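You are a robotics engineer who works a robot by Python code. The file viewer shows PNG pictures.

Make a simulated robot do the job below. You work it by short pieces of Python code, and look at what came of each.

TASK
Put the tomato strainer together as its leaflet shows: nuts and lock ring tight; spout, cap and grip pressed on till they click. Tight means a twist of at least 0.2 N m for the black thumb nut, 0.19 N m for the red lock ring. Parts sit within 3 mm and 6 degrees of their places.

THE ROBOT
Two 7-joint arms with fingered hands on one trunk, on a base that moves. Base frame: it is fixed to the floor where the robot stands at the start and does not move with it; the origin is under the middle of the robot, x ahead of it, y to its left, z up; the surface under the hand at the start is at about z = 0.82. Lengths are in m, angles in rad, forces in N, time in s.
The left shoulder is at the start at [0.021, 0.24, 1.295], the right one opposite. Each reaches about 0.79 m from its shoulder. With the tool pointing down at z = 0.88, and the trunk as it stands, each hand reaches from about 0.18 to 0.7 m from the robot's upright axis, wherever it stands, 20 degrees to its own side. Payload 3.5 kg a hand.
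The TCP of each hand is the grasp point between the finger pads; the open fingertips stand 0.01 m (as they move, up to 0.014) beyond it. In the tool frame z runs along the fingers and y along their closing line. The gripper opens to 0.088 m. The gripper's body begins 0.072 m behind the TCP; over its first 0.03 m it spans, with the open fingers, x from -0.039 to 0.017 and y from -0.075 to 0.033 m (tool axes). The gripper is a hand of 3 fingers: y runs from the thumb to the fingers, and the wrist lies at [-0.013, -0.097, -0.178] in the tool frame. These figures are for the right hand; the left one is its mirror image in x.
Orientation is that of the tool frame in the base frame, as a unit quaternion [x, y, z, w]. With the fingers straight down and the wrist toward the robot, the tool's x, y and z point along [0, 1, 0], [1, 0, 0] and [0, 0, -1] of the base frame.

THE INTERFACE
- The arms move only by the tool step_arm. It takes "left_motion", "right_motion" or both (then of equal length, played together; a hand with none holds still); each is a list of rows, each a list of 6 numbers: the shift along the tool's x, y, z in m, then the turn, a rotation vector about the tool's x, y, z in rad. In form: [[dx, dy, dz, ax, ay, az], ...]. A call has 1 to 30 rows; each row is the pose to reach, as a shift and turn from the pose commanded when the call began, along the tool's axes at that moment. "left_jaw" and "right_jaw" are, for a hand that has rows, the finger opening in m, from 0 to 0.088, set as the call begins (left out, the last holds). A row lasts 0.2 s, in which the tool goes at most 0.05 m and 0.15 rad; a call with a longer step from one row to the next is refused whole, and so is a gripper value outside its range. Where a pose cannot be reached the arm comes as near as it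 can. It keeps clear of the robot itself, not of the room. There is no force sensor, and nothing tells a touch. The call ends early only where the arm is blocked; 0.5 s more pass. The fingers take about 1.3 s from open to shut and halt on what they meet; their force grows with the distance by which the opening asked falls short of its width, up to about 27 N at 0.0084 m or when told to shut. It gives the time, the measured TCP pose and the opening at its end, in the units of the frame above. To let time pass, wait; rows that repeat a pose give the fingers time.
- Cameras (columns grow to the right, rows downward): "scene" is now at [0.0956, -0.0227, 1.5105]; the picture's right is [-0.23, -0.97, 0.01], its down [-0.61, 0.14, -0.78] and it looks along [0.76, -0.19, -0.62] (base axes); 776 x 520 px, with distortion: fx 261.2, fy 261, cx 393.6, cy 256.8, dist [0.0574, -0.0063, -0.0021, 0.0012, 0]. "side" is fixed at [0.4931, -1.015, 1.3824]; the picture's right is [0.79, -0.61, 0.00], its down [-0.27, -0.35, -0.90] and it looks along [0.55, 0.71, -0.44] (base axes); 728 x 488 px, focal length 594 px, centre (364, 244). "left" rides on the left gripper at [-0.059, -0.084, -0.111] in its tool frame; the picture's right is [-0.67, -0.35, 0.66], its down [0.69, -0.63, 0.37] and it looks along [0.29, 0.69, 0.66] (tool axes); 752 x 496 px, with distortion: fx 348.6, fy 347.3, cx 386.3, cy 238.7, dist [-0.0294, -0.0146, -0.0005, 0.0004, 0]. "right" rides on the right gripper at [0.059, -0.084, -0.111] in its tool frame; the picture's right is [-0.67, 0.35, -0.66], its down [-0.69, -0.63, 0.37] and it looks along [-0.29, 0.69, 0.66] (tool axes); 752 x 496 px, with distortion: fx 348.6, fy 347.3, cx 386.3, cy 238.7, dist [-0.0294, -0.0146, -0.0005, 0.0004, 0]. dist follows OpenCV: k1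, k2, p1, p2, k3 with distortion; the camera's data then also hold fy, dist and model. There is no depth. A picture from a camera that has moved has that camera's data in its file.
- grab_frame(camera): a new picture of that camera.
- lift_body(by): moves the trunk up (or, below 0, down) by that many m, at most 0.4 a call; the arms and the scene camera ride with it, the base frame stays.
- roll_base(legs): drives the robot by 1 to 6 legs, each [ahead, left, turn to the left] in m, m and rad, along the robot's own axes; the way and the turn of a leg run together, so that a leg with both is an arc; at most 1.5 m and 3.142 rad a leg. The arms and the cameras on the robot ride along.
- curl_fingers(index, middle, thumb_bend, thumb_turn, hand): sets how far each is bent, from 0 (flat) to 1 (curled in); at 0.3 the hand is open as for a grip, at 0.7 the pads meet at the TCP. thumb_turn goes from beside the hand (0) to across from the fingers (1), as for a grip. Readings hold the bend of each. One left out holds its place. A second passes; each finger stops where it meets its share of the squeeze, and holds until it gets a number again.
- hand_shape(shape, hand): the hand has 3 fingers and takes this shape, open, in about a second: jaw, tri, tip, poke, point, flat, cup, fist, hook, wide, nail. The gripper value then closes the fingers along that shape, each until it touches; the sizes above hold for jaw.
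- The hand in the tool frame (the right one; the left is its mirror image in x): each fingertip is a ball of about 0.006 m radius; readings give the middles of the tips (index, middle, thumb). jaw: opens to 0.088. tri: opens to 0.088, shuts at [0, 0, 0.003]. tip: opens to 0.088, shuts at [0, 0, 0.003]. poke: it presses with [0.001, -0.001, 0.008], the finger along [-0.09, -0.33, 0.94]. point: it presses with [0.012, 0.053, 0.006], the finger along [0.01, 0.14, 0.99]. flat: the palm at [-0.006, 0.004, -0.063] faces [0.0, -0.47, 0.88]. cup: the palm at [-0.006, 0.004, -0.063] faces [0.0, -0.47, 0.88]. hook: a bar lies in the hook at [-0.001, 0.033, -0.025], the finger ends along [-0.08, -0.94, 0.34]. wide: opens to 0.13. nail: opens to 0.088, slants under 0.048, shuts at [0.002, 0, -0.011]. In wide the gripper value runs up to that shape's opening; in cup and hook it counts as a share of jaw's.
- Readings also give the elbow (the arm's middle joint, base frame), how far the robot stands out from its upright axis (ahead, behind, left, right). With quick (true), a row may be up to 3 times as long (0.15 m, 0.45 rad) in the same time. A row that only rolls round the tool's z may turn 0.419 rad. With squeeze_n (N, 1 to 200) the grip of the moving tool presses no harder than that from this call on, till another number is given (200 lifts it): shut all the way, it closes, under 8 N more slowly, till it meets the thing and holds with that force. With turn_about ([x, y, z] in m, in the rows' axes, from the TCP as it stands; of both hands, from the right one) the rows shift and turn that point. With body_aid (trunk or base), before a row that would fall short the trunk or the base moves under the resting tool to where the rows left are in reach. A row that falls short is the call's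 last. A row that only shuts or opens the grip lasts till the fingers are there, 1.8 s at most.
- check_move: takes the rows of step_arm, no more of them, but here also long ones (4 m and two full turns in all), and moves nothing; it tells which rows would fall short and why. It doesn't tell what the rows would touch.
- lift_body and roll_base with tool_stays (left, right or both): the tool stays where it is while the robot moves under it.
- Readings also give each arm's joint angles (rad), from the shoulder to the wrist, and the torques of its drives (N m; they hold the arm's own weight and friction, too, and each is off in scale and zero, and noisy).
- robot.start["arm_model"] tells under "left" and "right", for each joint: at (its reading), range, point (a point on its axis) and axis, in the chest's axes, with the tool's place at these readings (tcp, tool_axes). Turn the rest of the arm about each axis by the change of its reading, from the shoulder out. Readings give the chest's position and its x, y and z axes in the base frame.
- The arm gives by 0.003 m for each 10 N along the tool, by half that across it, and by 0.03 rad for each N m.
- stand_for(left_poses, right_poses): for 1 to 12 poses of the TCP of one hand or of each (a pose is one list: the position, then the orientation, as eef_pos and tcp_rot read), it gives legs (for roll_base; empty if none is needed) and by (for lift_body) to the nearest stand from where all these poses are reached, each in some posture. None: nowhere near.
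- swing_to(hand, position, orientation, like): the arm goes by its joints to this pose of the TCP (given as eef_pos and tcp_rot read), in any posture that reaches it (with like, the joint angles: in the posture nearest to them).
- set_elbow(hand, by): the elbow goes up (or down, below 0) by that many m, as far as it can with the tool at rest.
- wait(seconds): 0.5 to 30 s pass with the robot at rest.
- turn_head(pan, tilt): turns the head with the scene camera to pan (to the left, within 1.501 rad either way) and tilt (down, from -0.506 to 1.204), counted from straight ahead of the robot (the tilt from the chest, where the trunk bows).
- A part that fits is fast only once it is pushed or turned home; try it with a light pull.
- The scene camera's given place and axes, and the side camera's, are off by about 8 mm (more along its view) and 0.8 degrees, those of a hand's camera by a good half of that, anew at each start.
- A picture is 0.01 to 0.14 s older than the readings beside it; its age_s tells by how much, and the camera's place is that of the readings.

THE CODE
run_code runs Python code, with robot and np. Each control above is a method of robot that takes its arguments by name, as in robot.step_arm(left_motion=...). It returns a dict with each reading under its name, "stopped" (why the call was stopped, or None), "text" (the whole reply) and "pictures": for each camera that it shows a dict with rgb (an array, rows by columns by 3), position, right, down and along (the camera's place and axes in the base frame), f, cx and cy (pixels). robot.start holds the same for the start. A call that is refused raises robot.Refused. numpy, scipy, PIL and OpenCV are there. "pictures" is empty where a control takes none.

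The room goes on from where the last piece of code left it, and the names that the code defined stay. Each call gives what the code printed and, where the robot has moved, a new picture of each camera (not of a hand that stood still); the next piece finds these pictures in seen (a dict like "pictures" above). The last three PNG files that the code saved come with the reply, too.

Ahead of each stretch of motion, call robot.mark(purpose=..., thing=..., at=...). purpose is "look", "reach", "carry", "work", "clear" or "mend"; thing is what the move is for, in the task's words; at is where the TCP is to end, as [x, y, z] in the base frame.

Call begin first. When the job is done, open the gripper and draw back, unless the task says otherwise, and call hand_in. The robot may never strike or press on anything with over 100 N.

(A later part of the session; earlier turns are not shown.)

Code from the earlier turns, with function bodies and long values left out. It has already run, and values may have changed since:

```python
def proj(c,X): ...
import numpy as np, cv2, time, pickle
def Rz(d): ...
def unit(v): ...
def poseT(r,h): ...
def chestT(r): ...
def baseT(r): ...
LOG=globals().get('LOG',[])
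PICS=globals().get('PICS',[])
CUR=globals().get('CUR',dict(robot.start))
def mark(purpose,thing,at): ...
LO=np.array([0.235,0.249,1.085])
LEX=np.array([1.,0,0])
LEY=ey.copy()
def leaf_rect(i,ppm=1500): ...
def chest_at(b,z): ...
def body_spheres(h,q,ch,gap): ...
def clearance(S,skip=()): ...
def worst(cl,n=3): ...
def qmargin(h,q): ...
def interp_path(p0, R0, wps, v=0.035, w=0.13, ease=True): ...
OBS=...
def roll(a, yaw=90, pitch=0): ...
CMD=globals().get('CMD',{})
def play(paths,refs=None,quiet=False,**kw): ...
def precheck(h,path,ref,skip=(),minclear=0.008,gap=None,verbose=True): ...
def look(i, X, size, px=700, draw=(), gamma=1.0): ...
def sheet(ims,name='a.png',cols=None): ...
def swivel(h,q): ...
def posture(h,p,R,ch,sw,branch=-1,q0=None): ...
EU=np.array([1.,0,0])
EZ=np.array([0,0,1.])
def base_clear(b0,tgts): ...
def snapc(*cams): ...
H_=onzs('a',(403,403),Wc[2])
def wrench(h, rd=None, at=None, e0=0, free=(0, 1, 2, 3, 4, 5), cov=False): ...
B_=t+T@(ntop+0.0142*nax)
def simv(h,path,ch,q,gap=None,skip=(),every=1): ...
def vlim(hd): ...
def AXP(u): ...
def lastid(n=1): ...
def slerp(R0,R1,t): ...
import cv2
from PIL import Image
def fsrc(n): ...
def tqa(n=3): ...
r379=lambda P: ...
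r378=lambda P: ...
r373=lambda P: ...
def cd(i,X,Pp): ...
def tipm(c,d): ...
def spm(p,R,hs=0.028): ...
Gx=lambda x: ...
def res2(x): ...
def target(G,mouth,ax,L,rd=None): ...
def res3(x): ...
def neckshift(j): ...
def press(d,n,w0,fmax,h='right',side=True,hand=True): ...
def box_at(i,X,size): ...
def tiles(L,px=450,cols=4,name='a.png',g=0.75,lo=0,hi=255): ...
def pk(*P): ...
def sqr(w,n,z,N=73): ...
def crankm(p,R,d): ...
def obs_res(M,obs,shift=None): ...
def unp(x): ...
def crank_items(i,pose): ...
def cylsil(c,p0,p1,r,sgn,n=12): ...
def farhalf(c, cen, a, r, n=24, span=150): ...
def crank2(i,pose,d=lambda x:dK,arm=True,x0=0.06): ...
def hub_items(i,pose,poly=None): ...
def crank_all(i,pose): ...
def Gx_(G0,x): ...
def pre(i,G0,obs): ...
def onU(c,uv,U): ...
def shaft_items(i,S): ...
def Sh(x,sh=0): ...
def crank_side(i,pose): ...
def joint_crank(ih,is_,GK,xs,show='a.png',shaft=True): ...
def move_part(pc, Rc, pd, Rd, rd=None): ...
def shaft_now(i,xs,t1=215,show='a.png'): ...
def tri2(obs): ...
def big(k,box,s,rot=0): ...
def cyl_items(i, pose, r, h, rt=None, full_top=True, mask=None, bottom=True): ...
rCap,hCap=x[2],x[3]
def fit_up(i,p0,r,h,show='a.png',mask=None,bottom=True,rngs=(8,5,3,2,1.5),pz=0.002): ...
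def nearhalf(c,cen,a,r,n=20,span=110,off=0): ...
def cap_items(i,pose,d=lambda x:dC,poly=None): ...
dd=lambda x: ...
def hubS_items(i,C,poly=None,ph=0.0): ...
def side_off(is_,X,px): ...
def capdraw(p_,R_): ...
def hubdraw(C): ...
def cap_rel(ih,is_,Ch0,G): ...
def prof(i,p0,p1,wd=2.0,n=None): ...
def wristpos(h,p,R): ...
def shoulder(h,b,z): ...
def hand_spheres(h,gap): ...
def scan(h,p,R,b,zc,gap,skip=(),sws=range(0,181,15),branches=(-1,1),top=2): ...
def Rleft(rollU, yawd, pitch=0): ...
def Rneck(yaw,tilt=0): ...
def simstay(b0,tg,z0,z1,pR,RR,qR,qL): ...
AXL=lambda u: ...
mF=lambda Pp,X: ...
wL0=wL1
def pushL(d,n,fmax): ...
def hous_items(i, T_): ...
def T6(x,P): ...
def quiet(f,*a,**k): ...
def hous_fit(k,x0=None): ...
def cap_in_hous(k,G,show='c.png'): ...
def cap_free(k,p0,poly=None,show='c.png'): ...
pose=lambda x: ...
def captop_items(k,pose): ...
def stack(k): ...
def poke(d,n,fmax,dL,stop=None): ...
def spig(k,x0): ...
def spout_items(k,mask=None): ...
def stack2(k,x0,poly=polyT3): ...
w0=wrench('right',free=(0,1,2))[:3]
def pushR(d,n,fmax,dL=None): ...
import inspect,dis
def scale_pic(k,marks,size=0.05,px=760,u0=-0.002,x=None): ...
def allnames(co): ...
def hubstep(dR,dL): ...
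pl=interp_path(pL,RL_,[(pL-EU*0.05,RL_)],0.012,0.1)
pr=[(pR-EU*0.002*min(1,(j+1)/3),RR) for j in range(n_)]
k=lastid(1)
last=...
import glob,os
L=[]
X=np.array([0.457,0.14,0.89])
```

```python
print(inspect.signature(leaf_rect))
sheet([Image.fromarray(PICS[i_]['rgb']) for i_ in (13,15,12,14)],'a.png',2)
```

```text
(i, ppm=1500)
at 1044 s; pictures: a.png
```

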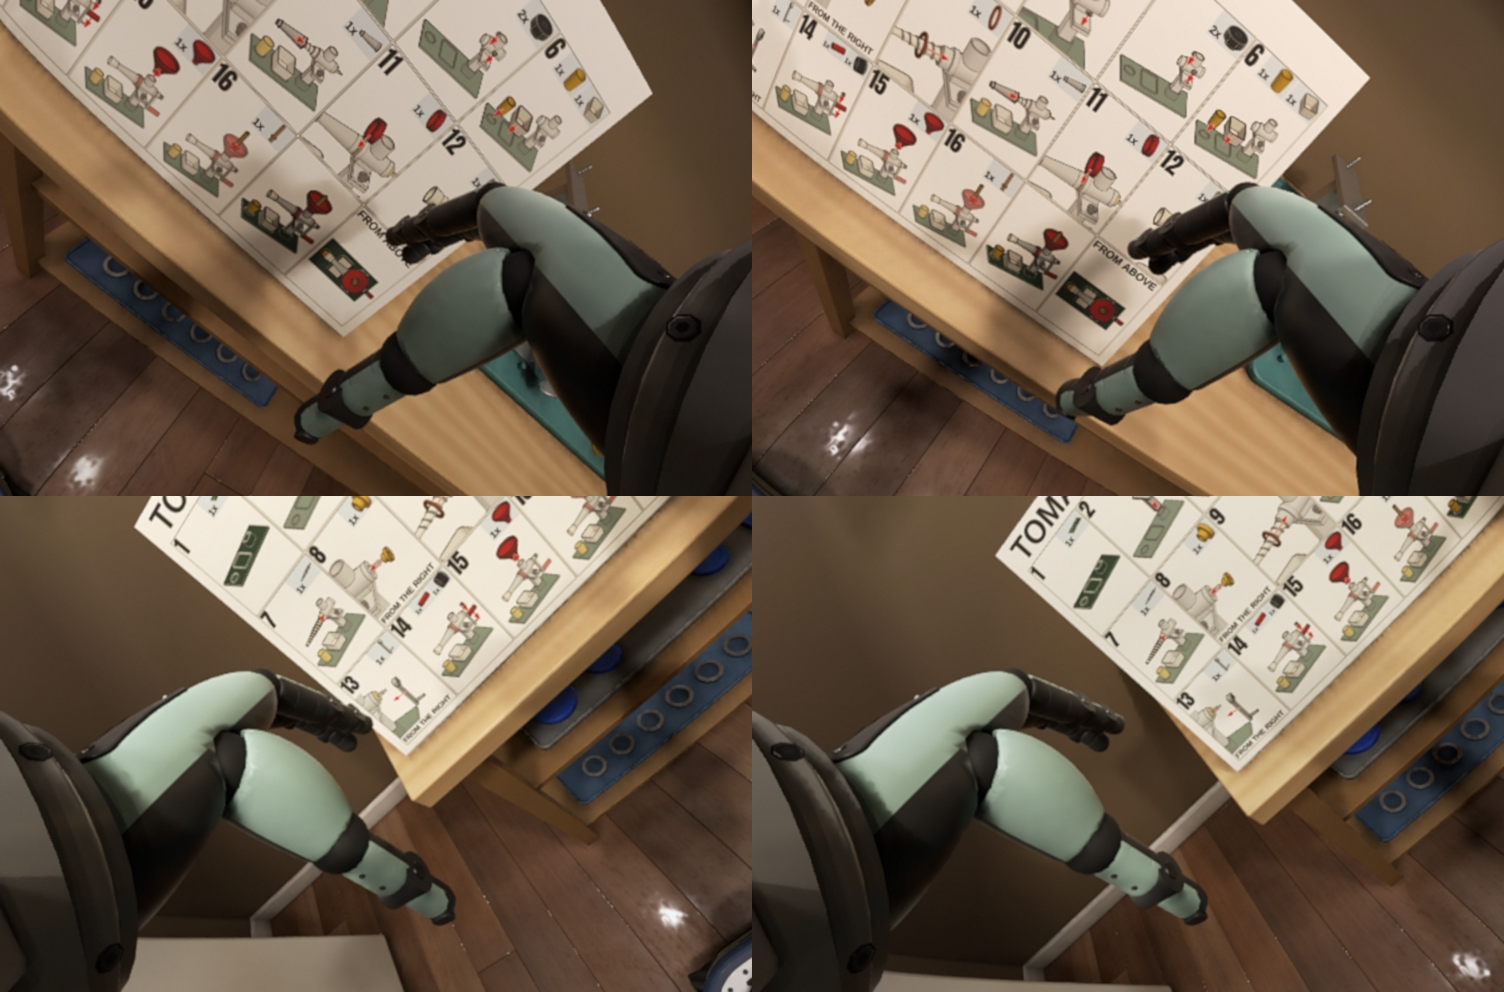

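```python
r13=leaf_rect(13,4500); r15=leaf_rect(15,4500)
print(type(r13), getattr(r13,'shape',None), getattr(r13,'size',None))
A_=np.asarray(r13); B_=np.asarray(r15)
H_=A_.shape[0]; W_=A_.shape[1]
Image.fromarray(np.vstack([A_[int(H_*0.66):,int(W_*0.15):],B_[int(H_*0.66):,int(W_*0.15):]]).astype(np.uint8)).save('a.png')
```

```text
Traceback (most recent call last):
  File "code560", line 1, in <module>
    r13=leaf_rect(13,4500); r15=leaf_rect(15,4500)
  File "code9", line 14, in leaf_rect
    def leaf_rect(i,ppm=1500): return rectify(PICS[i],LO-LEX*0.03-LEY*0.03,LEX,LEY,0.49,0.37,ppm)
                                      ~~~~~~~^^^^^^^^^^^^^^^^^^^^^^^^^^^^^^^^^^^^^^^^^^^^^^^^^^^^
TypeError: rectify() takes 6 positional arguments but 7 were given
at 1044 s; pictures: none, as the robot has not moved
```

```python
def rect_plane(i,o,ex,ey,w,h,ppm):
    xs=np.arange(int(w*ppm))/ppm; ys=np.arange(int(h*ppm))/ppm
    P=o+xs[None,:,None]*ex+ys[:,None,None]*ey
    uv=proj(PICS[i],P.reshape(-1,3)).reshape(len(ys),len(xs),2).astype(np.float32)
    return cv2.remap(PICS[i]['rgb'],uv[...,0],uv[...,1],cv2.INTER_CUBIC)
print(LO,LEX,LEY)
A_=rect_plane(13,LO+LEX*0.135+LEY*0.205,LEX,LEY,0.29,0.095,5200); B_=rect_plane(15,LO+LEX*0.065+LEY*0.205,LEX,LEY,0.29,0.095,5200)
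Image.fromarray(np.vstack([A_,B_])).save('a.png')
```

```text
[0.235  0.2476 1.0858] [ 1.     -0.0004  0.0002] [-0.     -0.5001 -0.866 ]
at 1044 s; pictures: a.png
```

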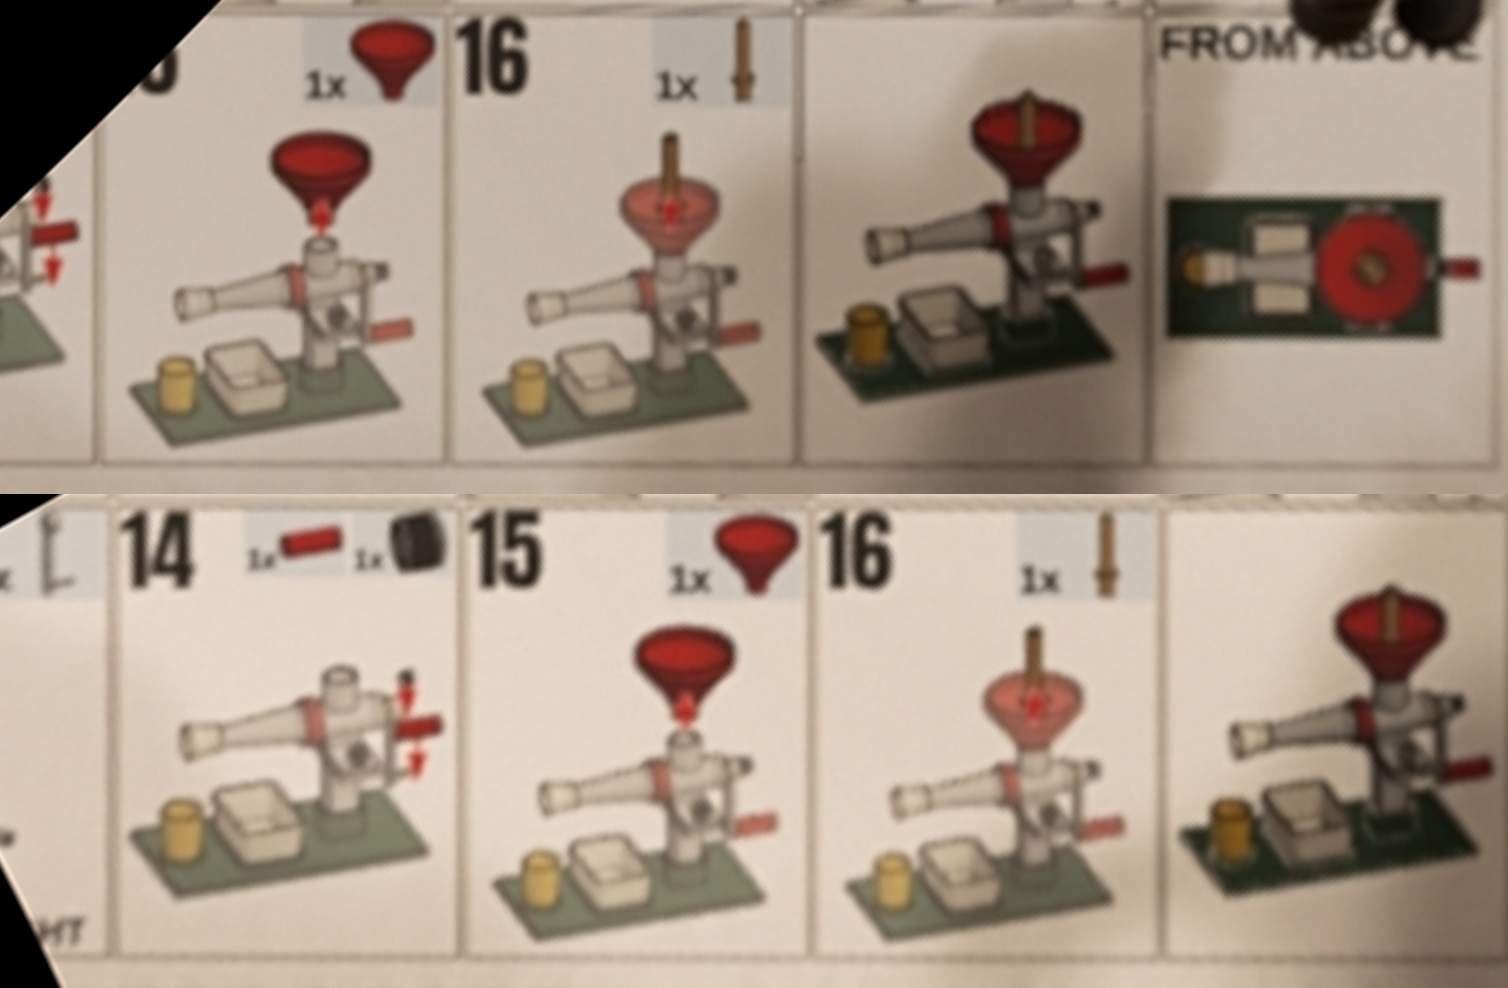

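```python
import time
t0=time.time()
al=22
PIN=np.array([0.0,0.4467,0.8946])
def fmt(r): return [(round(s[0],2),s[1],s[2],np.round(s[3],2).tolist(),s[4],s[5]) for s in r]
for bU in (0.65,0.8,0.95,1.1):
  for zc in (1.27,):
    b=[bU,-0.145,90]
    print('== base',bU,zc)
    print(' place',fmt(scan('right',PIN+EU*0.737,roll(-90+al,90),b,zc,0.022,skip=('pin','karm'),sws=range(0,181,30),top=1)))
    for yaw in (45,90):
        print(' pick',yaw,fmt(scan('right',np.array([1.3961,0.2508,0.873]),roll(al,yaw),b,zc,0.04,skip=('grip',),sws=range(0,181,30),top=1)))
print(time.time()-t0)
```

```text
== base 0.65 1.27
 place [(0.62, -1, 120, [1.06, 0.56, -1.74, 0.81, -2.1, -0.65, -1.05], np.float64(0.765283462003715), 'handleL/finger 19 table/finger 59')]
 pick 45 [(1.16, 1, 120, [0.66, 1.24, -1.22, 0.74, 1.17, -0.73, 1.02], np.float64(0.7018433076260647), 'tray/finger 35 table/finger 42')]
 pick 90 [(1.16, 1, 150, [0.74, 1.33, -1.74, 0.68, 0.21, 0.32, 1.25], np.float64(0.6470664258373757), 'tray/finger 35 table/finger 42')]
== base 0.8 1.27
 place [(0.62, -1, 120, [1.13, 0.21, -1.8, 0.62, -1.86, -0.49, -1.26], np.float64(0.5855547221032752), 'handleL/finger 19 table/finger 59')]
 pick 45 [(1.16, -1, 0, [0.32, 0.25, 0.68, 1.45, 0.01, -1.45, 0.48], np.float64(0.6485077196687088), 'tray/finger 35 table/finger 42')]
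 pick 90 [(1.16, -1, 150, [1.17, 1.49, -2.18, 1.52, -0.09, -0.42, 2.05], np.float64(0.38066658031383716), 'tray/finger 35 table/finger 42')]
== base 0.95 1.27
 place []
 pick 45 [(1.16, -1, 120, [1.05, 1.23, -1.72, 1.78, 1.14, -1.6, 2.32], np.float64(0.6816140874199852), 'tray/finger 35 table/finger 42')]
 pick 90 [(1.16, 1, 120, [0.74, 1.44, -1.49, 1.93, 0.45, -1.02, 1.64], np.float64(0.5854475355160944), 'tray/finger 35 table/finger 42')]
== base 1.1 1.27
 place []
 pick 45 [(1.16, -1, 0, [0.17, -0.02, -0.09, 1.79, -0.01, -2.11, 1.34], np.float64(0.382394296556564), 'tray/finger 35 table/finger 42')]
 pick 90 [(1.16, -1, 30, [0.01, 0.43, -0.31, 2.03, 0.33, -1.65, 0.81], np.float64(0.47914001239695114), 'tray/finger 35 table/finger 42')]
11.087249994277954
at 1044 s; pictures: none, as the robot has not moved
```

```python
def best_views(X,n=8,start=0):
    L=[]
    for i_,c_ in enumerate(PICS):
        if i_<start: continue
        d_=np.linalg.norm(c_['position']-X)
        if (X-c_['position'])@c_['along']>0.05:
            u_=proj(c_,X)
            if 20<u_[0]<c_['rgb'].shape[1]-20 and 20<u_[1]<c_['rgb'].shape[0]-20 and unit(X-c_['position'])@c_['along']>0.55: L.append((round(float(d_/c_['f']*1000),2),i_,c_['cam']))
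    return sorted(L)[:n]
XH=np.array([1.306,0.545,0.89])
print(best_views(XH,14)); print(best_views(np.array([1.182,0.552,0.9]),10)); print(best_views(np.array([1.396,0.251,0.86]),10))
quiet(snapc,'side','scene'); kS,kC=lastid(2)
sheet([look(i_,XH-EU*0.04,0.26,px=500,gamma=0.75) for i_ in (263,266,267,271,318,374,405,kS,kC)],'a.png',3)
```

```text
[(0.63, 267, 'right'), (0.64, 268, 'right'), (0.65, 269, 'right'), (0.68, 266, 'right'), (0.69, 276, 'right'), (0.7, 274, 'right'), (0.7, 275, 'right'), (0.72, 277, 'right'), (0.73, 114, 'right'), (0.73, 273, 'right'), (0.74, 115, 'right'), (0.74, 270, 'right'), (0.77, 111, 'right'), (0.77, 112, 'right')]
[(0.18, 105, 'right'), (0.18, 106, 'right'), (0.25, 107, 'right'), (0.27, 103, 'right'), (0.38, 114, 'right'), (0.38, 115, 'right'), (0.43, 111, 'right'), (0.43, 112, 'right'), (0.43, 113, 'right'), (0.43, 116, 'right')]
[(0.39, 90, 'right'), (0.47, 89, 'right'), (0.68, 291, 'right'), (0.72, 323, 'right'), (0.73, 292, 'right'), (0.74, 322, 'right'), (0.84, 324, 'right'), (0.89, 87, 'right'), (0.93, 321, 'right'), (1.0, 290, 'right')]
at 1044 s; pictures: a.png
```

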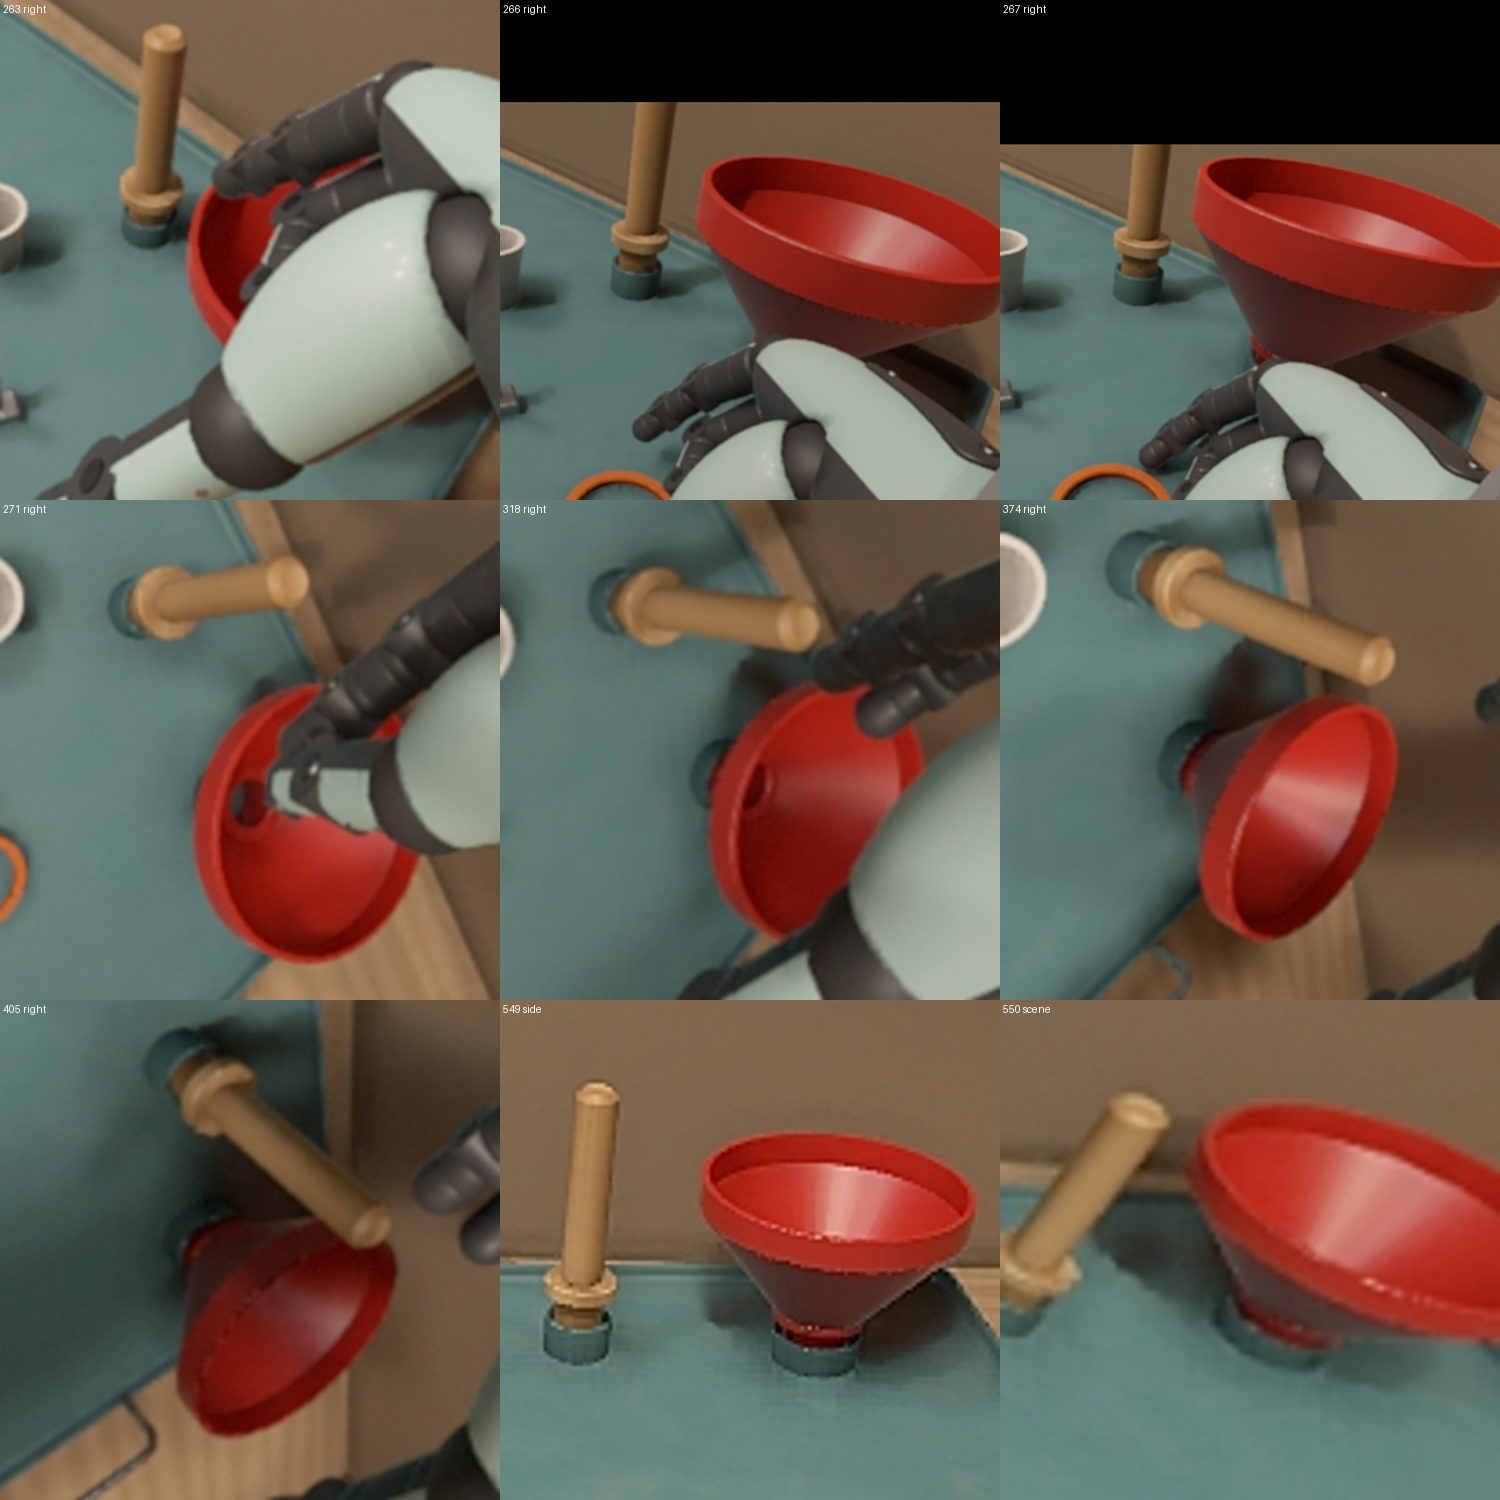

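```python
t0=time.time()
def f1(r): return [(s[1],s[2],np.round(s[3],2).tolist(),round(float(s[4]),2),s[5]) for s in r]
HC=np.array([1.306,0.545,0.0]); NK=np.array([0.617,0.445,0.0])
def rimp(C,yaw,z): return C-0.0645*np.array([np.cos(np.radians(yaw)),np.sin(np.radians(yaw)),0])+EZ*z
for bU,zc in ((0.622,1.27),(0.75,1.27),(0.85,1.27),(0.85,1.35)):
    b=[bU,-0.145,89]
    print('== base',bU,zc)
    S_=dict(sws=range(30,181,30),top=1)
    if zc<1.3:
        print(' gplace',f1(scan('right',PIN+EU*0.77,roll(-90+al,90),b,zc,0.022,skip=('pin','karm'),**S_)))
        print(' gpick',f1(scan('right',np.array([1.3961,0.2508,0.873]),roll(al,60),b,zc,0.04,skip=('grip',),**S_)))
    print(' hpick',f1(scan('right',rimp(HC,60,0.922),roll(0,60),b,zc,0.03,skip=('hopper',),**S_)))
    print(' hplace',f1(scan('right',rimp(NK,130,1.12),roll(0,130),b,zc,0.005,skip=(),**S_)))
    print(' ppick',f1(scan('right',np.array([1.182,0.552,0.962]),roll(0,75),b,zc,0.04,skip=('pusher',),**S_)))
    print(' pplace',f1(scan('right',NK+EZ*1.26,roll(0,125),b,zc,0.02,skip=(),**S_)))
print(time.time()-t0)
```

```text
== base 0.622 1.27
 gplace [(-1, 150, [1.17, 0.54, -2.2, 0.7, -1.64, -0.96, -0.94], 0.36, 'handleL/finger 9 holder/finger 50')]
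 gpick [(-1, 150, [0.8, 1.17, -1.71, 0.48, 1.98, -0.32, 0.14], 0.44, 'tray/finger 35 table/finger 42')]
 hpick []
 hplace [(-1, 30, [1.0, 0.22, -0.31, 1.56, 1.33, -2.02, 0.72], 0.63, 'hNeck/finger 72 hTube/finger 103')]
 ppick []
 pplace [(-1, 30, [1.47, 0.14, -0.19, 1.09, 1.32, -2.09, 0.77], 0.54, 'shelf/wrist 69 leaflet/upper 169')]
== base 0.75 1.27
 gplace [(-1, 150, [1.28, 0.31, -2.31, 0.75, -1.32, -0.81, -1.19], 0.26, 'handleL/finger 9 holder/finger 50')]
 gpick [(1, 150, [1.2, 1.37, -2.18, 1.34, 0.73, -0.61, 1.81], 0.39, 'tray/finger 35 table/finger 42')]
 hpick []
 hplace [(-1, 60, [1.32, 0.21, -0.77, 1.27, 1.33, -1.6, 0.86], 0.61, 'hNeck/finger 72 hTube/finger 103')]
 ppick []
 pplace [(-1, 150, [1.89, 0.03, -0.85, 0.47, 1.64, -1.48, 0.62], 0.44, 'shelf/wrist 69 wall/finger 179')]
== base 0.85 1.27
 gplace [(-1, 120, [1.08, 0.11, -1.57, 0.48, -2.32, -0.45, -1.04], 0.44, 'handleL/finger 9 holder/finger 50')]
 gpick [(-1, 30, [0.09, 0.49, 0.24, 1.63, 0.37, -1.5, 0.68], 0.88, 'tray/finger 35 table/finger 42')]
 hpick [(-1, 30, [0.81, 0.51, -0.09, 0.83, 0.54, -1.24, 0.87], 0.8, 'pusher/finger 80 tray/finger 85')]
 hplace [(-1, 120, [1.83, 0.05, -1.52, 0.82, 1.84, -1.0, 0.78], 0.45, 'hNeck/finger 72 hTube/finger 103')]
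 ppick [(1, 150, [1.34, 0.56, -1.59, 0.42, 1.74, -0.77, 0.72], 0.38, 'hopperA/finger 46 hopperM/finger 64')]
 pplace []
== base 0.85 1.35
 hpick []
 hplace [(-1, 180, [1.65, -0.11, -1.61, 0.57, 1.86, -0.85, 0.59], 0.29, 'hNeck/finger 72 hTube/finger 103')]
 ppick []
 pplace []
26.737304210662842
at 1044 s; pictures: none, as the robot has not moved
```

```python
OBS['cap']=('c',AXP(0.694),AXP(0.712),0.0105)
quiet(snapc,'side'); kS=lastid(1)
print(fsrc('precheck'))
al=25
GP=np.array([1.3961,0.2508,0.8851])
pR,RR=CMD['right']; pL,RL_=CMD['left']
ch=chestT(CUR)
for yaw in (30,45,60,75):
    Rp=roll(al,yaw); pp=GP-EZ*0.016
    wps=[(pR+EU*0.05,RR),(np.array([0.95,0.40,1.03]),slerp(RR,Rp,0.35)),(pp+EZ*0.075-Rp[:,2]*0.02,Rp),(pp+EZ*0.02,Rp),(pp,Rp)]
    pa=interp_path(pR,RR,wps,0.045,0.14)
    print(yaw,len(pa)); simv('right',pa[3:],ch,None if False else np.array(CUR['right_joints'] if 'right_joints' in CUR else CUR[[k_ for k_ in CUR if k_.startswith('right') and 'joint' in k_ and 'torq' not in k_][0]]),0.04,('grip','cap','hub'),2)
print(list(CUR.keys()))
```

```text
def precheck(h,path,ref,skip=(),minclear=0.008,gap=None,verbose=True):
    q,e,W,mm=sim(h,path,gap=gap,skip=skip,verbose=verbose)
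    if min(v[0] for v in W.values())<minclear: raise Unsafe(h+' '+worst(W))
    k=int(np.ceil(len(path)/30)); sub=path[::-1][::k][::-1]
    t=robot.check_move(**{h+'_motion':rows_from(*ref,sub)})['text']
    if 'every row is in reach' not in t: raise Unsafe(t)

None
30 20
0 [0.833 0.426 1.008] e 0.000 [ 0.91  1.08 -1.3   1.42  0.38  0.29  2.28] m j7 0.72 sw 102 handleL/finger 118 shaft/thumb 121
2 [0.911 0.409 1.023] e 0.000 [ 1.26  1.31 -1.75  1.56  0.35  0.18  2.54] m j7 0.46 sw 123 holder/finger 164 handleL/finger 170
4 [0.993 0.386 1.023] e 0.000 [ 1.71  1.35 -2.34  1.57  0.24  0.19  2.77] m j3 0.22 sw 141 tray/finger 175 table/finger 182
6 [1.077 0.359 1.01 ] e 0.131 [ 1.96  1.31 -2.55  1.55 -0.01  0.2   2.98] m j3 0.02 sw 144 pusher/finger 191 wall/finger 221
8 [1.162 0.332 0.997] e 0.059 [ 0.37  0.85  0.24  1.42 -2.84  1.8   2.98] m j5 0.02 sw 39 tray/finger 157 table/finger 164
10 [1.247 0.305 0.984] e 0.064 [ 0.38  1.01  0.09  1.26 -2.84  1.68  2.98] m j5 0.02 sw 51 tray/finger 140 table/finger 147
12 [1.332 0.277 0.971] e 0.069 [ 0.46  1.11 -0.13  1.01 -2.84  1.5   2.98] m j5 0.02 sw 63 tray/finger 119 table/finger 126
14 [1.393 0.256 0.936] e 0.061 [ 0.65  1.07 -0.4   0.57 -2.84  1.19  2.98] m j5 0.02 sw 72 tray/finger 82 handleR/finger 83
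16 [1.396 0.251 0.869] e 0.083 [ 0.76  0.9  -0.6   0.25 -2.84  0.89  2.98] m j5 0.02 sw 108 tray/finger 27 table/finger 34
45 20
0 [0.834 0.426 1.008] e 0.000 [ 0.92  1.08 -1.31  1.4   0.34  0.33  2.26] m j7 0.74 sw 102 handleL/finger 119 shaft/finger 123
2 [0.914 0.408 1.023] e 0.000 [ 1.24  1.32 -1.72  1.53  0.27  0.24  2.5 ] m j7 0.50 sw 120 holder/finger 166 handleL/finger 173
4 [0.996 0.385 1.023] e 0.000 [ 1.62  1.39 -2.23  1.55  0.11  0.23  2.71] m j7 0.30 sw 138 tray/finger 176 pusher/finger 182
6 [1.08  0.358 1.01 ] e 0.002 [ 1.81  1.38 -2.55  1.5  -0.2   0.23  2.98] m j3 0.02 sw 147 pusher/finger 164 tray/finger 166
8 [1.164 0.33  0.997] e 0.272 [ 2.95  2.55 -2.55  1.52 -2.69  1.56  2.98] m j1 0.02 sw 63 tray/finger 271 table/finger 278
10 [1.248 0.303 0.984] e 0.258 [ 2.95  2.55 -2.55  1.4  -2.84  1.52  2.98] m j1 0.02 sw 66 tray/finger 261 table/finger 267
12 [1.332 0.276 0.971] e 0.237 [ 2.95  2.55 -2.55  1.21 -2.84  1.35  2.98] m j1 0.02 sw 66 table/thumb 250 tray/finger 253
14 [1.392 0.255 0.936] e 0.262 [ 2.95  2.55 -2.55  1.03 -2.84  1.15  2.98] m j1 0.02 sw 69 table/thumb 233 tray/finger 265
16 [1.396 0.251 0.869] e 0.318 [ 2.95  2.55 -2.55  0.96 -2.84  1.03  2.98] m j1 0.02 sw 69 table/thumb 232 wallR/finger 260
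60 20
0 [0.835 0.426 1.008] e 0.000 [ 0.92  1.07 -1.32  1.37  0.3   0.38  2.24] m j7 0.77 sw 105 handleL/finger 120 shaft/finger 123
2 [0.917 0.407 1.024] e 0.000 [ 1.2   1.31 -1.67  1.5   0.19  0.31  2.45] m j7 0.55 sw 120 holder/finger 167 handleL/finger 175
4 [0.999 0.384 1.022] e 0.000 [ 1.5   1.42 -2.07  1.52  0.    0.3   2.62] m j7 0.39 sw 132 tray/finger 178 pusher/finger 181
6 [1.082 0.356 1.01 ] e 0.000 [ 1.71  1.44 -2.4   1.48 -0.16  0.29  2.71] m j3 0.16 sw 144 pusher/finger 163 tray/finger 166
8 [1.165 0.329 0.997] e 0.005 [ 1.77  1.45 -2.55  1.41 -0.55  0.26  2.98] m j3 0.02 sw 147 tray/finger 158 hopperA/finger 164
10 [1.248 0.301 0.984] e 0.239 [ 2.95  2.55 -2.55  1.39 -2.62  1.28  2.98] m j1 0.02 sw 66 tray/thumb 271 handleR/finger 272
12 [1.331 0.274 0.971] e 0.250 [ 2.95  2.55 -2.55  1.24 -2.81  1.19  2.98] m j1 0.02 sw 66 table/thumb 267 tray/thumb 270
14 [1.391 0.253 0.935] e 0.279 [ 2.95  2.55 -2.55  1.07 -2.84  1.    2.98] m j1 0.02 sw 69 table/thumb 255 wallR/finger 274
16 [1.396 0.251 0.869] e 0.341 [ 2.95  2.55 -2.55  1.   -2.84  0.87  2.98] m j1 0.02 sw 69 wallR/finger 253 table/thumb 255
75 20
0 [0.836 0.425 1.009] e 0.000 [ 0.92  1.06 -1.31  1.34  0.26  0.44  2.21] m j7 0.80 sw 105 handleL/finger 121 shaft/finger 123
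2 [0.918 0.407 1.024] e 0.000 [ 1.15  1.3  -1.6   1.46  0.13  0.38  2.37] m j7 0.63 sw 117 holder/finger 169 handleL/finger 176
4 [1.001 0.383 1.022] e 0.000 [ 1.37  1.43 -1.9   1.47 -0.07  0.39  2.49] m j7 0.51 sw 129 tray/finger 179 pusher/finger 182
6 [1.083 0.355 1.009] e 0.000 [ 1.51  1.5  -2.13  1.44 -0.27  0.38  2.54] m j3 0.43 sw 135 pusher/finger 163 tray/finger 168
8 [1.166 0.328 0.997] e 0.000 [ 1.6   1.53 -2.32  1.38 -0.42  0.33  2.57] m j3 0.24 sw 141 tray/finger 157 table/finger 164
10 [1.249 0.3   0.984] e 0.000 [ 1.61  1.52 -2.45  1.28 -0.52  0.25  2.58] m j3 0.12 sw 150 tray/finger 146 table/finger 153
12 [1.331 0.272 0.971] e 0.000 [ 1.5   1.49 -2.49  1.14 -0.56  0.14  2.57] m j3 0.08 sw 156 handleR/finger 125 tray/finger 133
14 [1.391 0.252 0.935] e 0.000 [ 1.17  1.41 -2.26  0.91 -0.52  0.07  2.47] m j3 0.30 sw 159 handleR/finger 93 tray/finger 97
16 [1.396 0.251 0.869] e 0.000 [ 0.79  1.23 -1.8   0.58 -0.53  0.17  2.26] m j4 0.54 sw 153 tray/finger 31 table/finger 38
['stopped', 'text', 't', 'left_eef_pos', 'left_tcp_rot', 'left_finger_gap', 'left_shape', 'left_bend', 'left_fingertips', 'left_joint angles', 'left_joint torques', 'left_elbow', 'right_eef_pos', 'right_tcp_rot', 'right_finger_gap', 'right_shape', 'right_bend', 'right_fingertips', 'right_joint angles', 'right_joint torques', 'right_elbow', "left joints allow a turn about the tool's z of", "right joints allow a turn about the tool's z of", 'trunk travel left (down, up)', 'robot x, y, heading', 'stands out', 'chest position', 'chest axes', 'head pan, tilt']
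at 1044 s; pictures: none, as the robot has not moved
```

```python
b=baseT(CUR); qR=np.array(CUR['right_joint angles']); qL=np.array(CUR['left_joint angles'])
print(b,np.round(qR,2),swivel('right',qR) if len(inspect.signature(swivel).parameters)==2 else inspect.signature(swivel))
for yaw in (70,90,110):
    for sw in (45,75,105,135):
        for br in (1,):
            q_,e_=posture('right',GP-EZ*0.016,roll(al,yaw),ch,sw,br,q0=qR)
            print(yaw,sw,br,np.round(q_,2),round(e_,4),qmargin('right',q_).min().round(2))
```

```text
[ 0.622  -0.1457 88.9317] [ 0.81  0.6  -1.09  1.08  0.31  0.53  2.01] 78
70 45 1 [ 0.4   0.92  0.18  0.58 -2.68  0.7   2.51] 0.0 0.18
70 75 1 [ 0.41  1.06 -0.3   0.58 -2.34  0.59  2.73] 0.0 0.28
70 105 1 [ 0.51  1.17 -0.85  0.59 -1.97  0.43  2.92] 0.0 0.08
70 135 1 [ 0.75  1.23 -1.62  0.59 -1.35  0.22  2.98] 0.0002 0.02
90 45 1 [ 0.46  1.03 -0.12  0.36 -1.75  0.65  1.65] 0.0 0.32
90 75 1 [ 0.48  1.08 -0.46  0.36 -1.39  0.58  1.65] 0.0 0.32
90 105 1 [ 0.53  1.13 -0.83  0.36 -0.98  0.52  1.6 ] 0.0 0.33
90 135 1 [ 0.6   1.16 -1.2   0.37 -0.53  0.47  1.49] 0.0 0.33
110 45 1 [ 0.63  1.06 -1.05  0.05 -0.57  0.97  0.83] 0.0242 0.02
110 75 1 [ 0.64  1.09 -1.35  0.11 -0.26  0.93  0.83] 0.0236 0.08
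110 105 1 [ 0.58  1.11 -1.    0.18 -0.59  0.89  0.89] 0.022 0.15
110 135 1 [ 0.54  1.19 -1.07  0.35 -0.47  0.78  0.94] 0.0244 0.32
at 1044 s; pictures: none, as the robot has not moved
```

```python
t0=time.time()
print([(h_,round(vlim(h_),3)) for h_ in (90,105,120,135,150,165,180)])
for b,zc in (([0.8,-0.14,90],1.2),([0.88,-0.205,120],1.27),([0.98,-0.215,140],1.27),([1.05,-0.205,155],1.3)):
    print('== base',b,zc)
    S_=dict(sws=range(30,151,30),top=1)
    print(' gplace',f1(scan('right',PIN+EU*0.735,roll(-90+al,90),b,zc,0.022,skip=('pin','karm'),**S_)))
    print(' gpick',f1(scan('right',GP-EZ*0.016,roll(al,75),b,zc,0.04,skip=('grip',),**S_)))
    print(' hpick',f1(scan('right',rimp(HC,70,0.922),roll(0,70),b,zc,0.03,skip=('hopper',),branches=(-1,),**S_)))
    print(' hplace',f1(scan('right',rimp(NK,135,1.12),roll(0,135),b,zc,0.005,skip=(),branches=(-1,),**S_)))
    print(' ppick',f1(scan('right',np.array([1.182,0.552,0.962]),roll(0,80),b,zc,0.04,skip=('pusher',),branches=(-1,),**S_)))
    print(' pplace',f1(scan('right',NK+EZ*1.24,roll(0,135),b,zc,0.02,skip=(),branches=(-1,),**S_)))
print(time.time()-t0)
```

```text
[(90, np.float64(-0.128)), (105, np.float64(-0.167)), (120, np.float64(-0.196)), (135, -0.204), (150, np.float64(-0.196)), (165, np.float64(-0.167)), (180, np.float64(-0.128))]
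== base [0.8, -0.14, 90] 1.2
 gplace [(-1, 90, [1.09, 0.48, -1.32, 1.18, -0.23, -0.07, 2.77], 0.23, 'handleL/finger 22 table/finger 59')]
 gpick [(1, 120, [0.46, 1.69, -1.04, 1.78, 0.72, -0.86, 1.37], 0.73, 'tray/finger 31 table/finger 38')]
 hpick [(-1, 30, [0.78, 0.7, 0.05, 1.04, 0.86, -1.42, 0.61], 1.0, 'tray/finger 86 pusher/finger 87')]
 hplace [(-1, 60, [1.53, 0.13, -0.67, 1.17, 1.43, -1.73, 0.85], 0.53, 'hNeck/finger 72 hTube/finger 102')]
 ppick [(-1, 30, [1.06, 0.59, -0.1, 0.81, 0.86, -1.38, 0.54], 0.77, 'hopperA/finger 48 hopperM/finger 66')]
 pplace []
== base [0.88, -0.205, 120] 1.27
 gplace [(-1, 60, [0.6, 0.56, -0.68, 1.02, 1.18, -0.05, 0.96], 0.96, 'handleL/finger 22 table/finger 59')]
 gpick [(-1, 150, [-0.5, 1.74, -0.66, 1.79, 0.39, -0.89, 2.16], 0.65, 'tray/finger 31 table/finger 38')]
 hpick [(-1, 30, [0.21, 0.76, 0.55, 1.2, 0.74, -1.35, 0.67], 1.16, 'tray/finger 86 pusher/finger 87')]
 hplace [(-1, 30, [1.1, 0.3, -0.24, 1.25, 1.05, -1.85, 0.81], 0.7, 'hNeck/finger 72 hTube/finger 102')]
 ppick [(-1, 30, [0.49, 0.81, 0.31, 1.03, 0.78, -1.36, 0.65], 0.99, 'hopperA/finger 48 hopperM/finger 66')]
 pplace [(-1, 150, [1.77, 0.42, -1.14, 0.48, 1.81, -1.38, 0.56], 0.44, 'shelf/wrist 81 wall/finger 181')]
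== base [0.98, -0.215, 140] 1.27
 gplace [(-1, 60, [0.4, 0.69, -0.48, 1.16, -0.31, -0.22, 2.59], 0.41, 'handleL/finger 22 table/finger 59')]
 gpick [(-1, 60, [-0.76, 0.19, 0.78, 2.02, 0.43, -1.31, 0.73], 0.39, 'tray/finger 31 table/finger 38')]
 hpick [(-1, 30, [-0.13, 0.61, 0.9, 1.53, 0.73, -1.53, 0.85], 0.99, 'tray/finger 86 pusher/finger 87')]
 hplace [(-1, 30, [1.0, 0.5, -0.13, 1.3, 1.03, -1.91, 0.94], 0.9, 'hNeck/finger 72 hTube/finger 102')]
 ppick [(-1, 30, [0.1, 0.77, 0.68, 1.37, 0.77, -1.56, 0.86], 1.15, 'hopperA/finger 48 hopperM/finger 66')]
 pplace [(-1, 30, [1.52, 0.51, -0.18, 0.59, 0.97, -1.71, 0.68], 0.55, 'shelf/wrist 81 wall/finger 181')]
== base [1.05, -0.205, 155] 1.3
 gplace [(-1, 90, [0.39, 0.92, -0.86, 1.13, -0.72, -0.54, -2.65], 0.35, 'handleL/finger 22 table/finger 59')]
 gpick [(-1, 60, [-0.79, -0.16, 0.92, 2.05, 0.27, -1.2, 0.67], 0.24, 'tray/finger 31 table/finger 38')]
 hpick [(-1, 30, [-0.3, 0.4, 1.11, 1.65, 0.64, -1.5, 0.87], 0.8, 'tray/finger 86 pusher/finger 87')]
 hplace [(-1, 30, [0.82, 0.62, -0.02, 1.34, 0.96, -1.88, 1.01], 0.98, 'hNeck/finger 72 hTube/finger 102')]
 ppick [(-1, 30, [-0.14, 0.62, 0.92, 1.51, 0.7, -1.57, 0.92], 1.0, 'hopperA/finger 48 hopperM/finger 66')]
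 pplace [(-1, 30, [1.3, 0.7, -0.14, 0.76, 0.98, -1.76, 0.81], 0.73, 'shelf/wrist 81 wall/finger 181')]
11.118794918060303
at 1044 s; pictures: none, as the robot has not moved
```

```python
bB=np.array([0.88,-0.211,120.]); chB=chest_at(bB,1.269)
def plist(p,R,ch,sws=(30,60,90,120,150),brs=(-1,1),gap=0.03,skip=(),h='right'):
    for br in brs:
        for sw in sws:
            q_,e_=posture(h,p,R,ch,sw,br)
            if e_<0.002: print('  br',br,'sw',sw,np.round(q_,2),'m %.2f'%qmargin(h,q_).min(),worst(clearance(body_spheres(h,q_,ch,gap),skip)))
print('place'); plist(PIN+EU*0.76,roll(-90+al,90),chB,gap=0.022,skip=('pin',))
for yaw in (60,90,120):
    print('pick',yaw); plist(GP-EZ*0.016,roll(al,yaw),chB,brs=(-1,),gap=0.04,skip=('grip',))
```

```text
place
  br -1 sw 30 [ 0.47  0.37 -0.16  1.04  1.43 -0.39  0.43] m 0.77 handleL/finger 13 holder/finger 58 table/finger 59
  br -1 sw 60 [ 0.56  0.6  -0.63  1.04  1.71 -0.09  0.44] m 1.00 handleL/finger 13 holder/finger 58 table/finger 59
  br -1 sw 90 [ 0.75  0.76 -1.14  1.05 -1.43 -0.22 -2.21] m 0.79 handleL/finger 13 holder/finger 58 table/finger 59
  br -1 sw 120 [ 1.01  0.79 -1.7   1.06 -1.1  -0.52 -1.96] m 0.86 handleL/finger 13 holder/finger 58 table/finger 59
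  br -1 sw 150 [ 1.26  0.69 -2.27  1.05 -0.77 -0.81 -1.65] m 0.30 handleL/finger 13 holder/finger 58 table/finger 59
  br 1 sw 30 [ 0.6   0.64 -0.74  1.05 -0.79  0.02  2.98] m 0.02 handleL/finger 13 holder/finger 58 table/finger 59
  br 1 sw 60 [ 0.61  0.65 -0.78  1.05  0.34  0.02  1.88] m 1.01 handleL/finger 13 holder/finger 58 table/finger 59
  br 1 sw 90 [ 0.75  0.76 -1.14  1.05  1.6   0.22  0.82] m 1.02 handleL/finger 13 holder/finger 58 table/finger 59
  br 1 sw 120 [ 1.01  0.79 -1.71  1.06  1.78  0.52  0.92] m 0.86 handleL/finger 13 holder/finger 58 table/finger 59
  br 1 sw 150 [ 1.26  0.69 -2.27  1.05  1.95  0.81  1.07] m 0.30 handleL/finger 13 holder/finger 58 table/finger 59
pick 60
  br -1 sw 30 [-0.25  0.33  0.82  1.76  0.33 -1.49  0.6 ] m 0.74 tray/finger 31 table/finger 38 handleR/finger 61
  br -1 sw 60 [-0.49  0.65  0.51  1.74  0.52 -1.49  1.04] m 0.66 tray/finger 31 table/finger 38 handleR/finger 61
  br -1 sw 90 [-0.64  1.03  0.22  1.73  0.67 -1.39  1.45] m 0.51 tray/finger 31 table/finger 38 handleR/finger 61
  br -1 sw 120 [-0.67  1.42 -0.12  1.73  0.75 -1.21  1.83] m 0.48 tray/finger 31 table/finger 38 handleR/finger 61
  br -1 sw 150 [ 0.04  1.76 -1.17  1.77  0.71 -1.    2.22] m 0.74 tray/finger 31 table/finger 38 handleR/finger 61
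pick 90
  br -1 sw 30 [-0.31  0.27  0.98  1.78  0.69 -1.22 -0.2 ] m 0.67 tray/finger 31 table/finger 38 handleR/finger 71
  br -1 sw 60 [-0.58  0.54  0.65  1.76  0.67 -1.03  0.22] m 0.57 tray/finger 31 table/finger 38 handleR/finger 71
  br -1 sw 90 [-0.79  0.9   0.37  1.75  0.55 -0.84  0.72] m 0.37 tray/finger 31 table/finger 38 handleR/finger 71
  br -1 sw 120 [-0.91  1.3   0.09  1.74  0.32 -0.71  1.36] m 0.24 tray/finger 31 table/finger 38 handleR/finger 71
  br -1 sw 150 [-0.76  1.7  -0.41  1.75  0.04 -0.71  2.1 ] m 0.39 tray/finger 31 table/finger 38 handleR/finger 71
pick 120
  br -1 sw 30 [-0.31  0.31  1.12  1.64  1.27 -1.34 -0.92] m 0.72 tray/finger 31 table/finger 38 handleR/finger 77
  br -1 sw 60 [-0.6   0.54  0.78  1.63  1.33 -0.93 -0.79] m 0.55 tray/finger 31 table/finger 38 handleR/finger 77
  br -1 sw 90 [-0.83  0.85  0.47  1.62  1.33 -0.5  -0.62] m 0.32 tray/finger 31 table/finger 38 handleR/finger 77
  br -1 sw 120 [-0.99  1.25  0.16  1.6   0.07 -0.08  0.84] m 0.16 tray/finger 31 table/finger 38 handleR/finger 77
  br -1 sw 150 [-0.97  1.6  -0.22  1.61 -1.11 -0.41  2.55] m 0.19 tray/finger 31 table/finger 38 handleR/finger 77
at 1044 s; pictures: none, as the robot has not moved
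```

```python
ch=chestT(CUR); pR,RR=CMD['right']; pL,RL_=CMD['left']
wL=[(np.array([0.378,0.42,1.10]),RL_),(np.array([0.37,0.20,1.20]),Rz(20)@RL_)]
wR=[(pR+EU*0.035,RR),(np.array([0.80,0.42,1.04]),RR)]
pl=interp_path(pL,RL_,wL,0.03,0.13); pr=interp_path(pR,RR,wR,0.02,0.13)
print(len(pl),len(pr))
simv('left',pl,ch,qL,0.05,(),2); simv('right',pr,ch,qR,0.036,('hub','cap','shaft'),2)
Rp=roll(al,75); ppre=GP-EZ*0.016+EZ*0.085
qpre,e_=posture('right',ppre,Rp,chB,30,-1); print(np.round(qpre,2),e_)
print(base_clear(baseT(CUR),[bB]))
print(fsrc('sim_swing'),fsrc('safe_drive'))
```

```text
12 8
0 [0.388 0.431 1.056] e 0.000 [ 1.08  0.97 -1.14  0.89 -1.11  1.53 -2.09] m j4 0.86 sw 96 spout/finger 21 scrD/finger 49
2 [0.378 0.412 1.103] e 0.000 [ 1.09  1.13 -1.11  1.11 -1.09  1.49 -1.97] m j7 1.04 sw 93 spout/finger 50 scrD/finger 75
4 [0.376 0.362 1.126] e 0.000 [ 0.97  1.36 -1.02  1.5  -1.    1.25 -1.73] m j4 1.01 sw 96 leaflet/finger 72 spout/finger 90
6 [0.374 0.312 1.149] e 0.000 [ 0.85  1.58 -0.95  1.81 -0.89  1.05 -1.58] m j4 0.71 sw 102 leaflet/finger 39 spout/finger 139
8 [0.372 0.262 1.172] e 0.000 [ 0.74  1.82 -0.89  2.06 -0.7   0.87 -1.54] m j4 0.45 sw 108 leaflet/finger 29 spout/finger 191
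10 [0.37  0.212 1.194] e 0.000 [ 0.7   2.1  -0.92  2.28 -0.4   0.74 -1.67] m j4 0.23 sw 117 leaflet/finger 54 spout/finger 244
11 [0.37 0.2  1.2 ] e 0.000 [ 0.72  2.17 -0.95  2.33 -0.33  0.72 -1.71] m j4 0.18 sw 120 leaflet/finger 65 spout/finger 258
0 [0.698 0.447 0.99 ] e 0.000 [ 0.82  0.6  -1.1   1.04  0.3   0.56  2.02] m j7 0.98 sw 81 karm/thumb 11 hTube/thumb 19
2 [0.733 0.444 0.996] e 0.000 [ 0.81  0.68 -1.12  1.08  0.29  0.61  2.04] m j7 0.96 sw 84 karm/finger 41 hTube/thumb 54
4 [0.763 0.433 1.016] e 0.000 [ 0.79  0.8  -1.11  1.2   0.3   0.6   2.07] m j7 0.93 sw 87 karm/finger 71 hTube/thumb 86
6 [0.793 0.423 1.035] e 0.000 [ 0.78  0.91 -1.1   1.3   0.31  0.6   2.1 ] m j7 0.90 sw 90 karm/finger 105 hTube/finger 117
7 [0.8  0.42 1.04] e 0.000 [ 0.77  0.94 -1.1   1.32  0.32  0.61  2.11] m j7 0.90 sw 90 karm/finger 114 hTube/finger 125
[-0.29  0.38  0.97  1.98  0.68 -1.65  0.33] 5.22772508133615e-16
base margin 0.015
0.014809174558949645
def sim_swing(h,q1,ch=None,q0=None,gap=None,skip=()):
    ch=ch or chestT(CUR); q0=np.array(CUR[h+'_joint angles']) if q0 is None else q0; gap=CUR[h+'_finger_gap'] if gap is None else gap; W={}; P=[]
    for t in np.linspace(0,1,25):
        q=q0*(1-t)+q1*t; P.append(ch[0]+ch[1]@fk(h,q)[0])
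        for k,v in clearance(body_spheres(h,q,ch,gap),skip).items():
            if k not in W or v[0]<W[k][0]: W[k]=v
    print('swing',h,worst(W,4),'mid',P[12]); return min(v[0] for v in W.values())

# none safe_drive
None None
at 1044 s; pictures: none, as the robot has not moved
```

```python
pR,RR=CMD['right']; pL,RL_=CMD['left']
p1=pR+EU*0.0012+EZ*0.0005
wL=[(np.array([0.376,0.42,1.12]),RL_),(np.array([0.36,0.28,1.23]),Rz(20)@RL_)]
wR=[(p1+EU*0.035,RR),(np.array([0.80,0.42,1.04]),RR)]
pl=interp_path(pL,RL_,wL,0.028,0.13); pr=[(p1,RR)]*3+interp_path(p1,RR,wR,0.02,0.13)
n_=max(len(pl),len(pr)); pl+=[pl[-1]]*(n_-len(pl)); pr+=[pr[-1]]*(n_-len(pr)); print(n_)
precheck('left',pl,CMD['left'],('spout','scr'),0.02,0.05); precheck('right',pr,CMD['right'],('hub','cap','shaft','karm','hTube'),0.02,0.036)
mark('clear','crank hub',wR[-1][0])
play({'left':pl,'right':pr},right_jaw=0.044)
quiet(snapc,'right'); k=lastid(1)
scale_pic(k,[(2.7,0.0115,'red'),(6.1+hCap*1000,0.0085,'cyan'),(-11.1,0.0155,'blue')],px=750,size=0.08,u0=0.002).save('a.png')
```

```text
11
left n 11 err 0.0000 margin j4 0.48 | q [ 0.89  1.88 -0.89  2.04 -0.72  0.92 -1.37] elb [ 0.101 -0.069  1.364] | leaflet/fore 59 cup/finger 98 dishB/finger 134 dishC1/finger 141
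right n 11 err 0.0000 margin j7 0.90 | q [ 0.77  0.94 -1.1   1.32  0.32  0.61  2.11] elb [1.072 0.069 1.147] | hNeck/thumb 44 postP/finger 47 postS/finger 60 nutF/finger 62
left t 1046.4 [0.361  0.2792 1.2285] dp [ 1.  -0.8 -1.5] dr [ 3.  2. -1.] gap 0.0848 elb [ 0.102 -0.074  1.368] q [ 0.88  1.88 -0.89  2.05 -0.72  0.91 -1.37] chz 1.272
right t 1046.4 [0.8005 0.4201 1.0428] dp [0.5 0.1 2.8] dr [ 3. -4.  2.] gap 0.0441 elb [1.072 0.067 1.15 ] q [ 0.77  0.94 -1.1   1.32  0.32  0.6   2.1 ] chz 1.272
at 1046 s; pictures: scene, right, left, side, a.png
```

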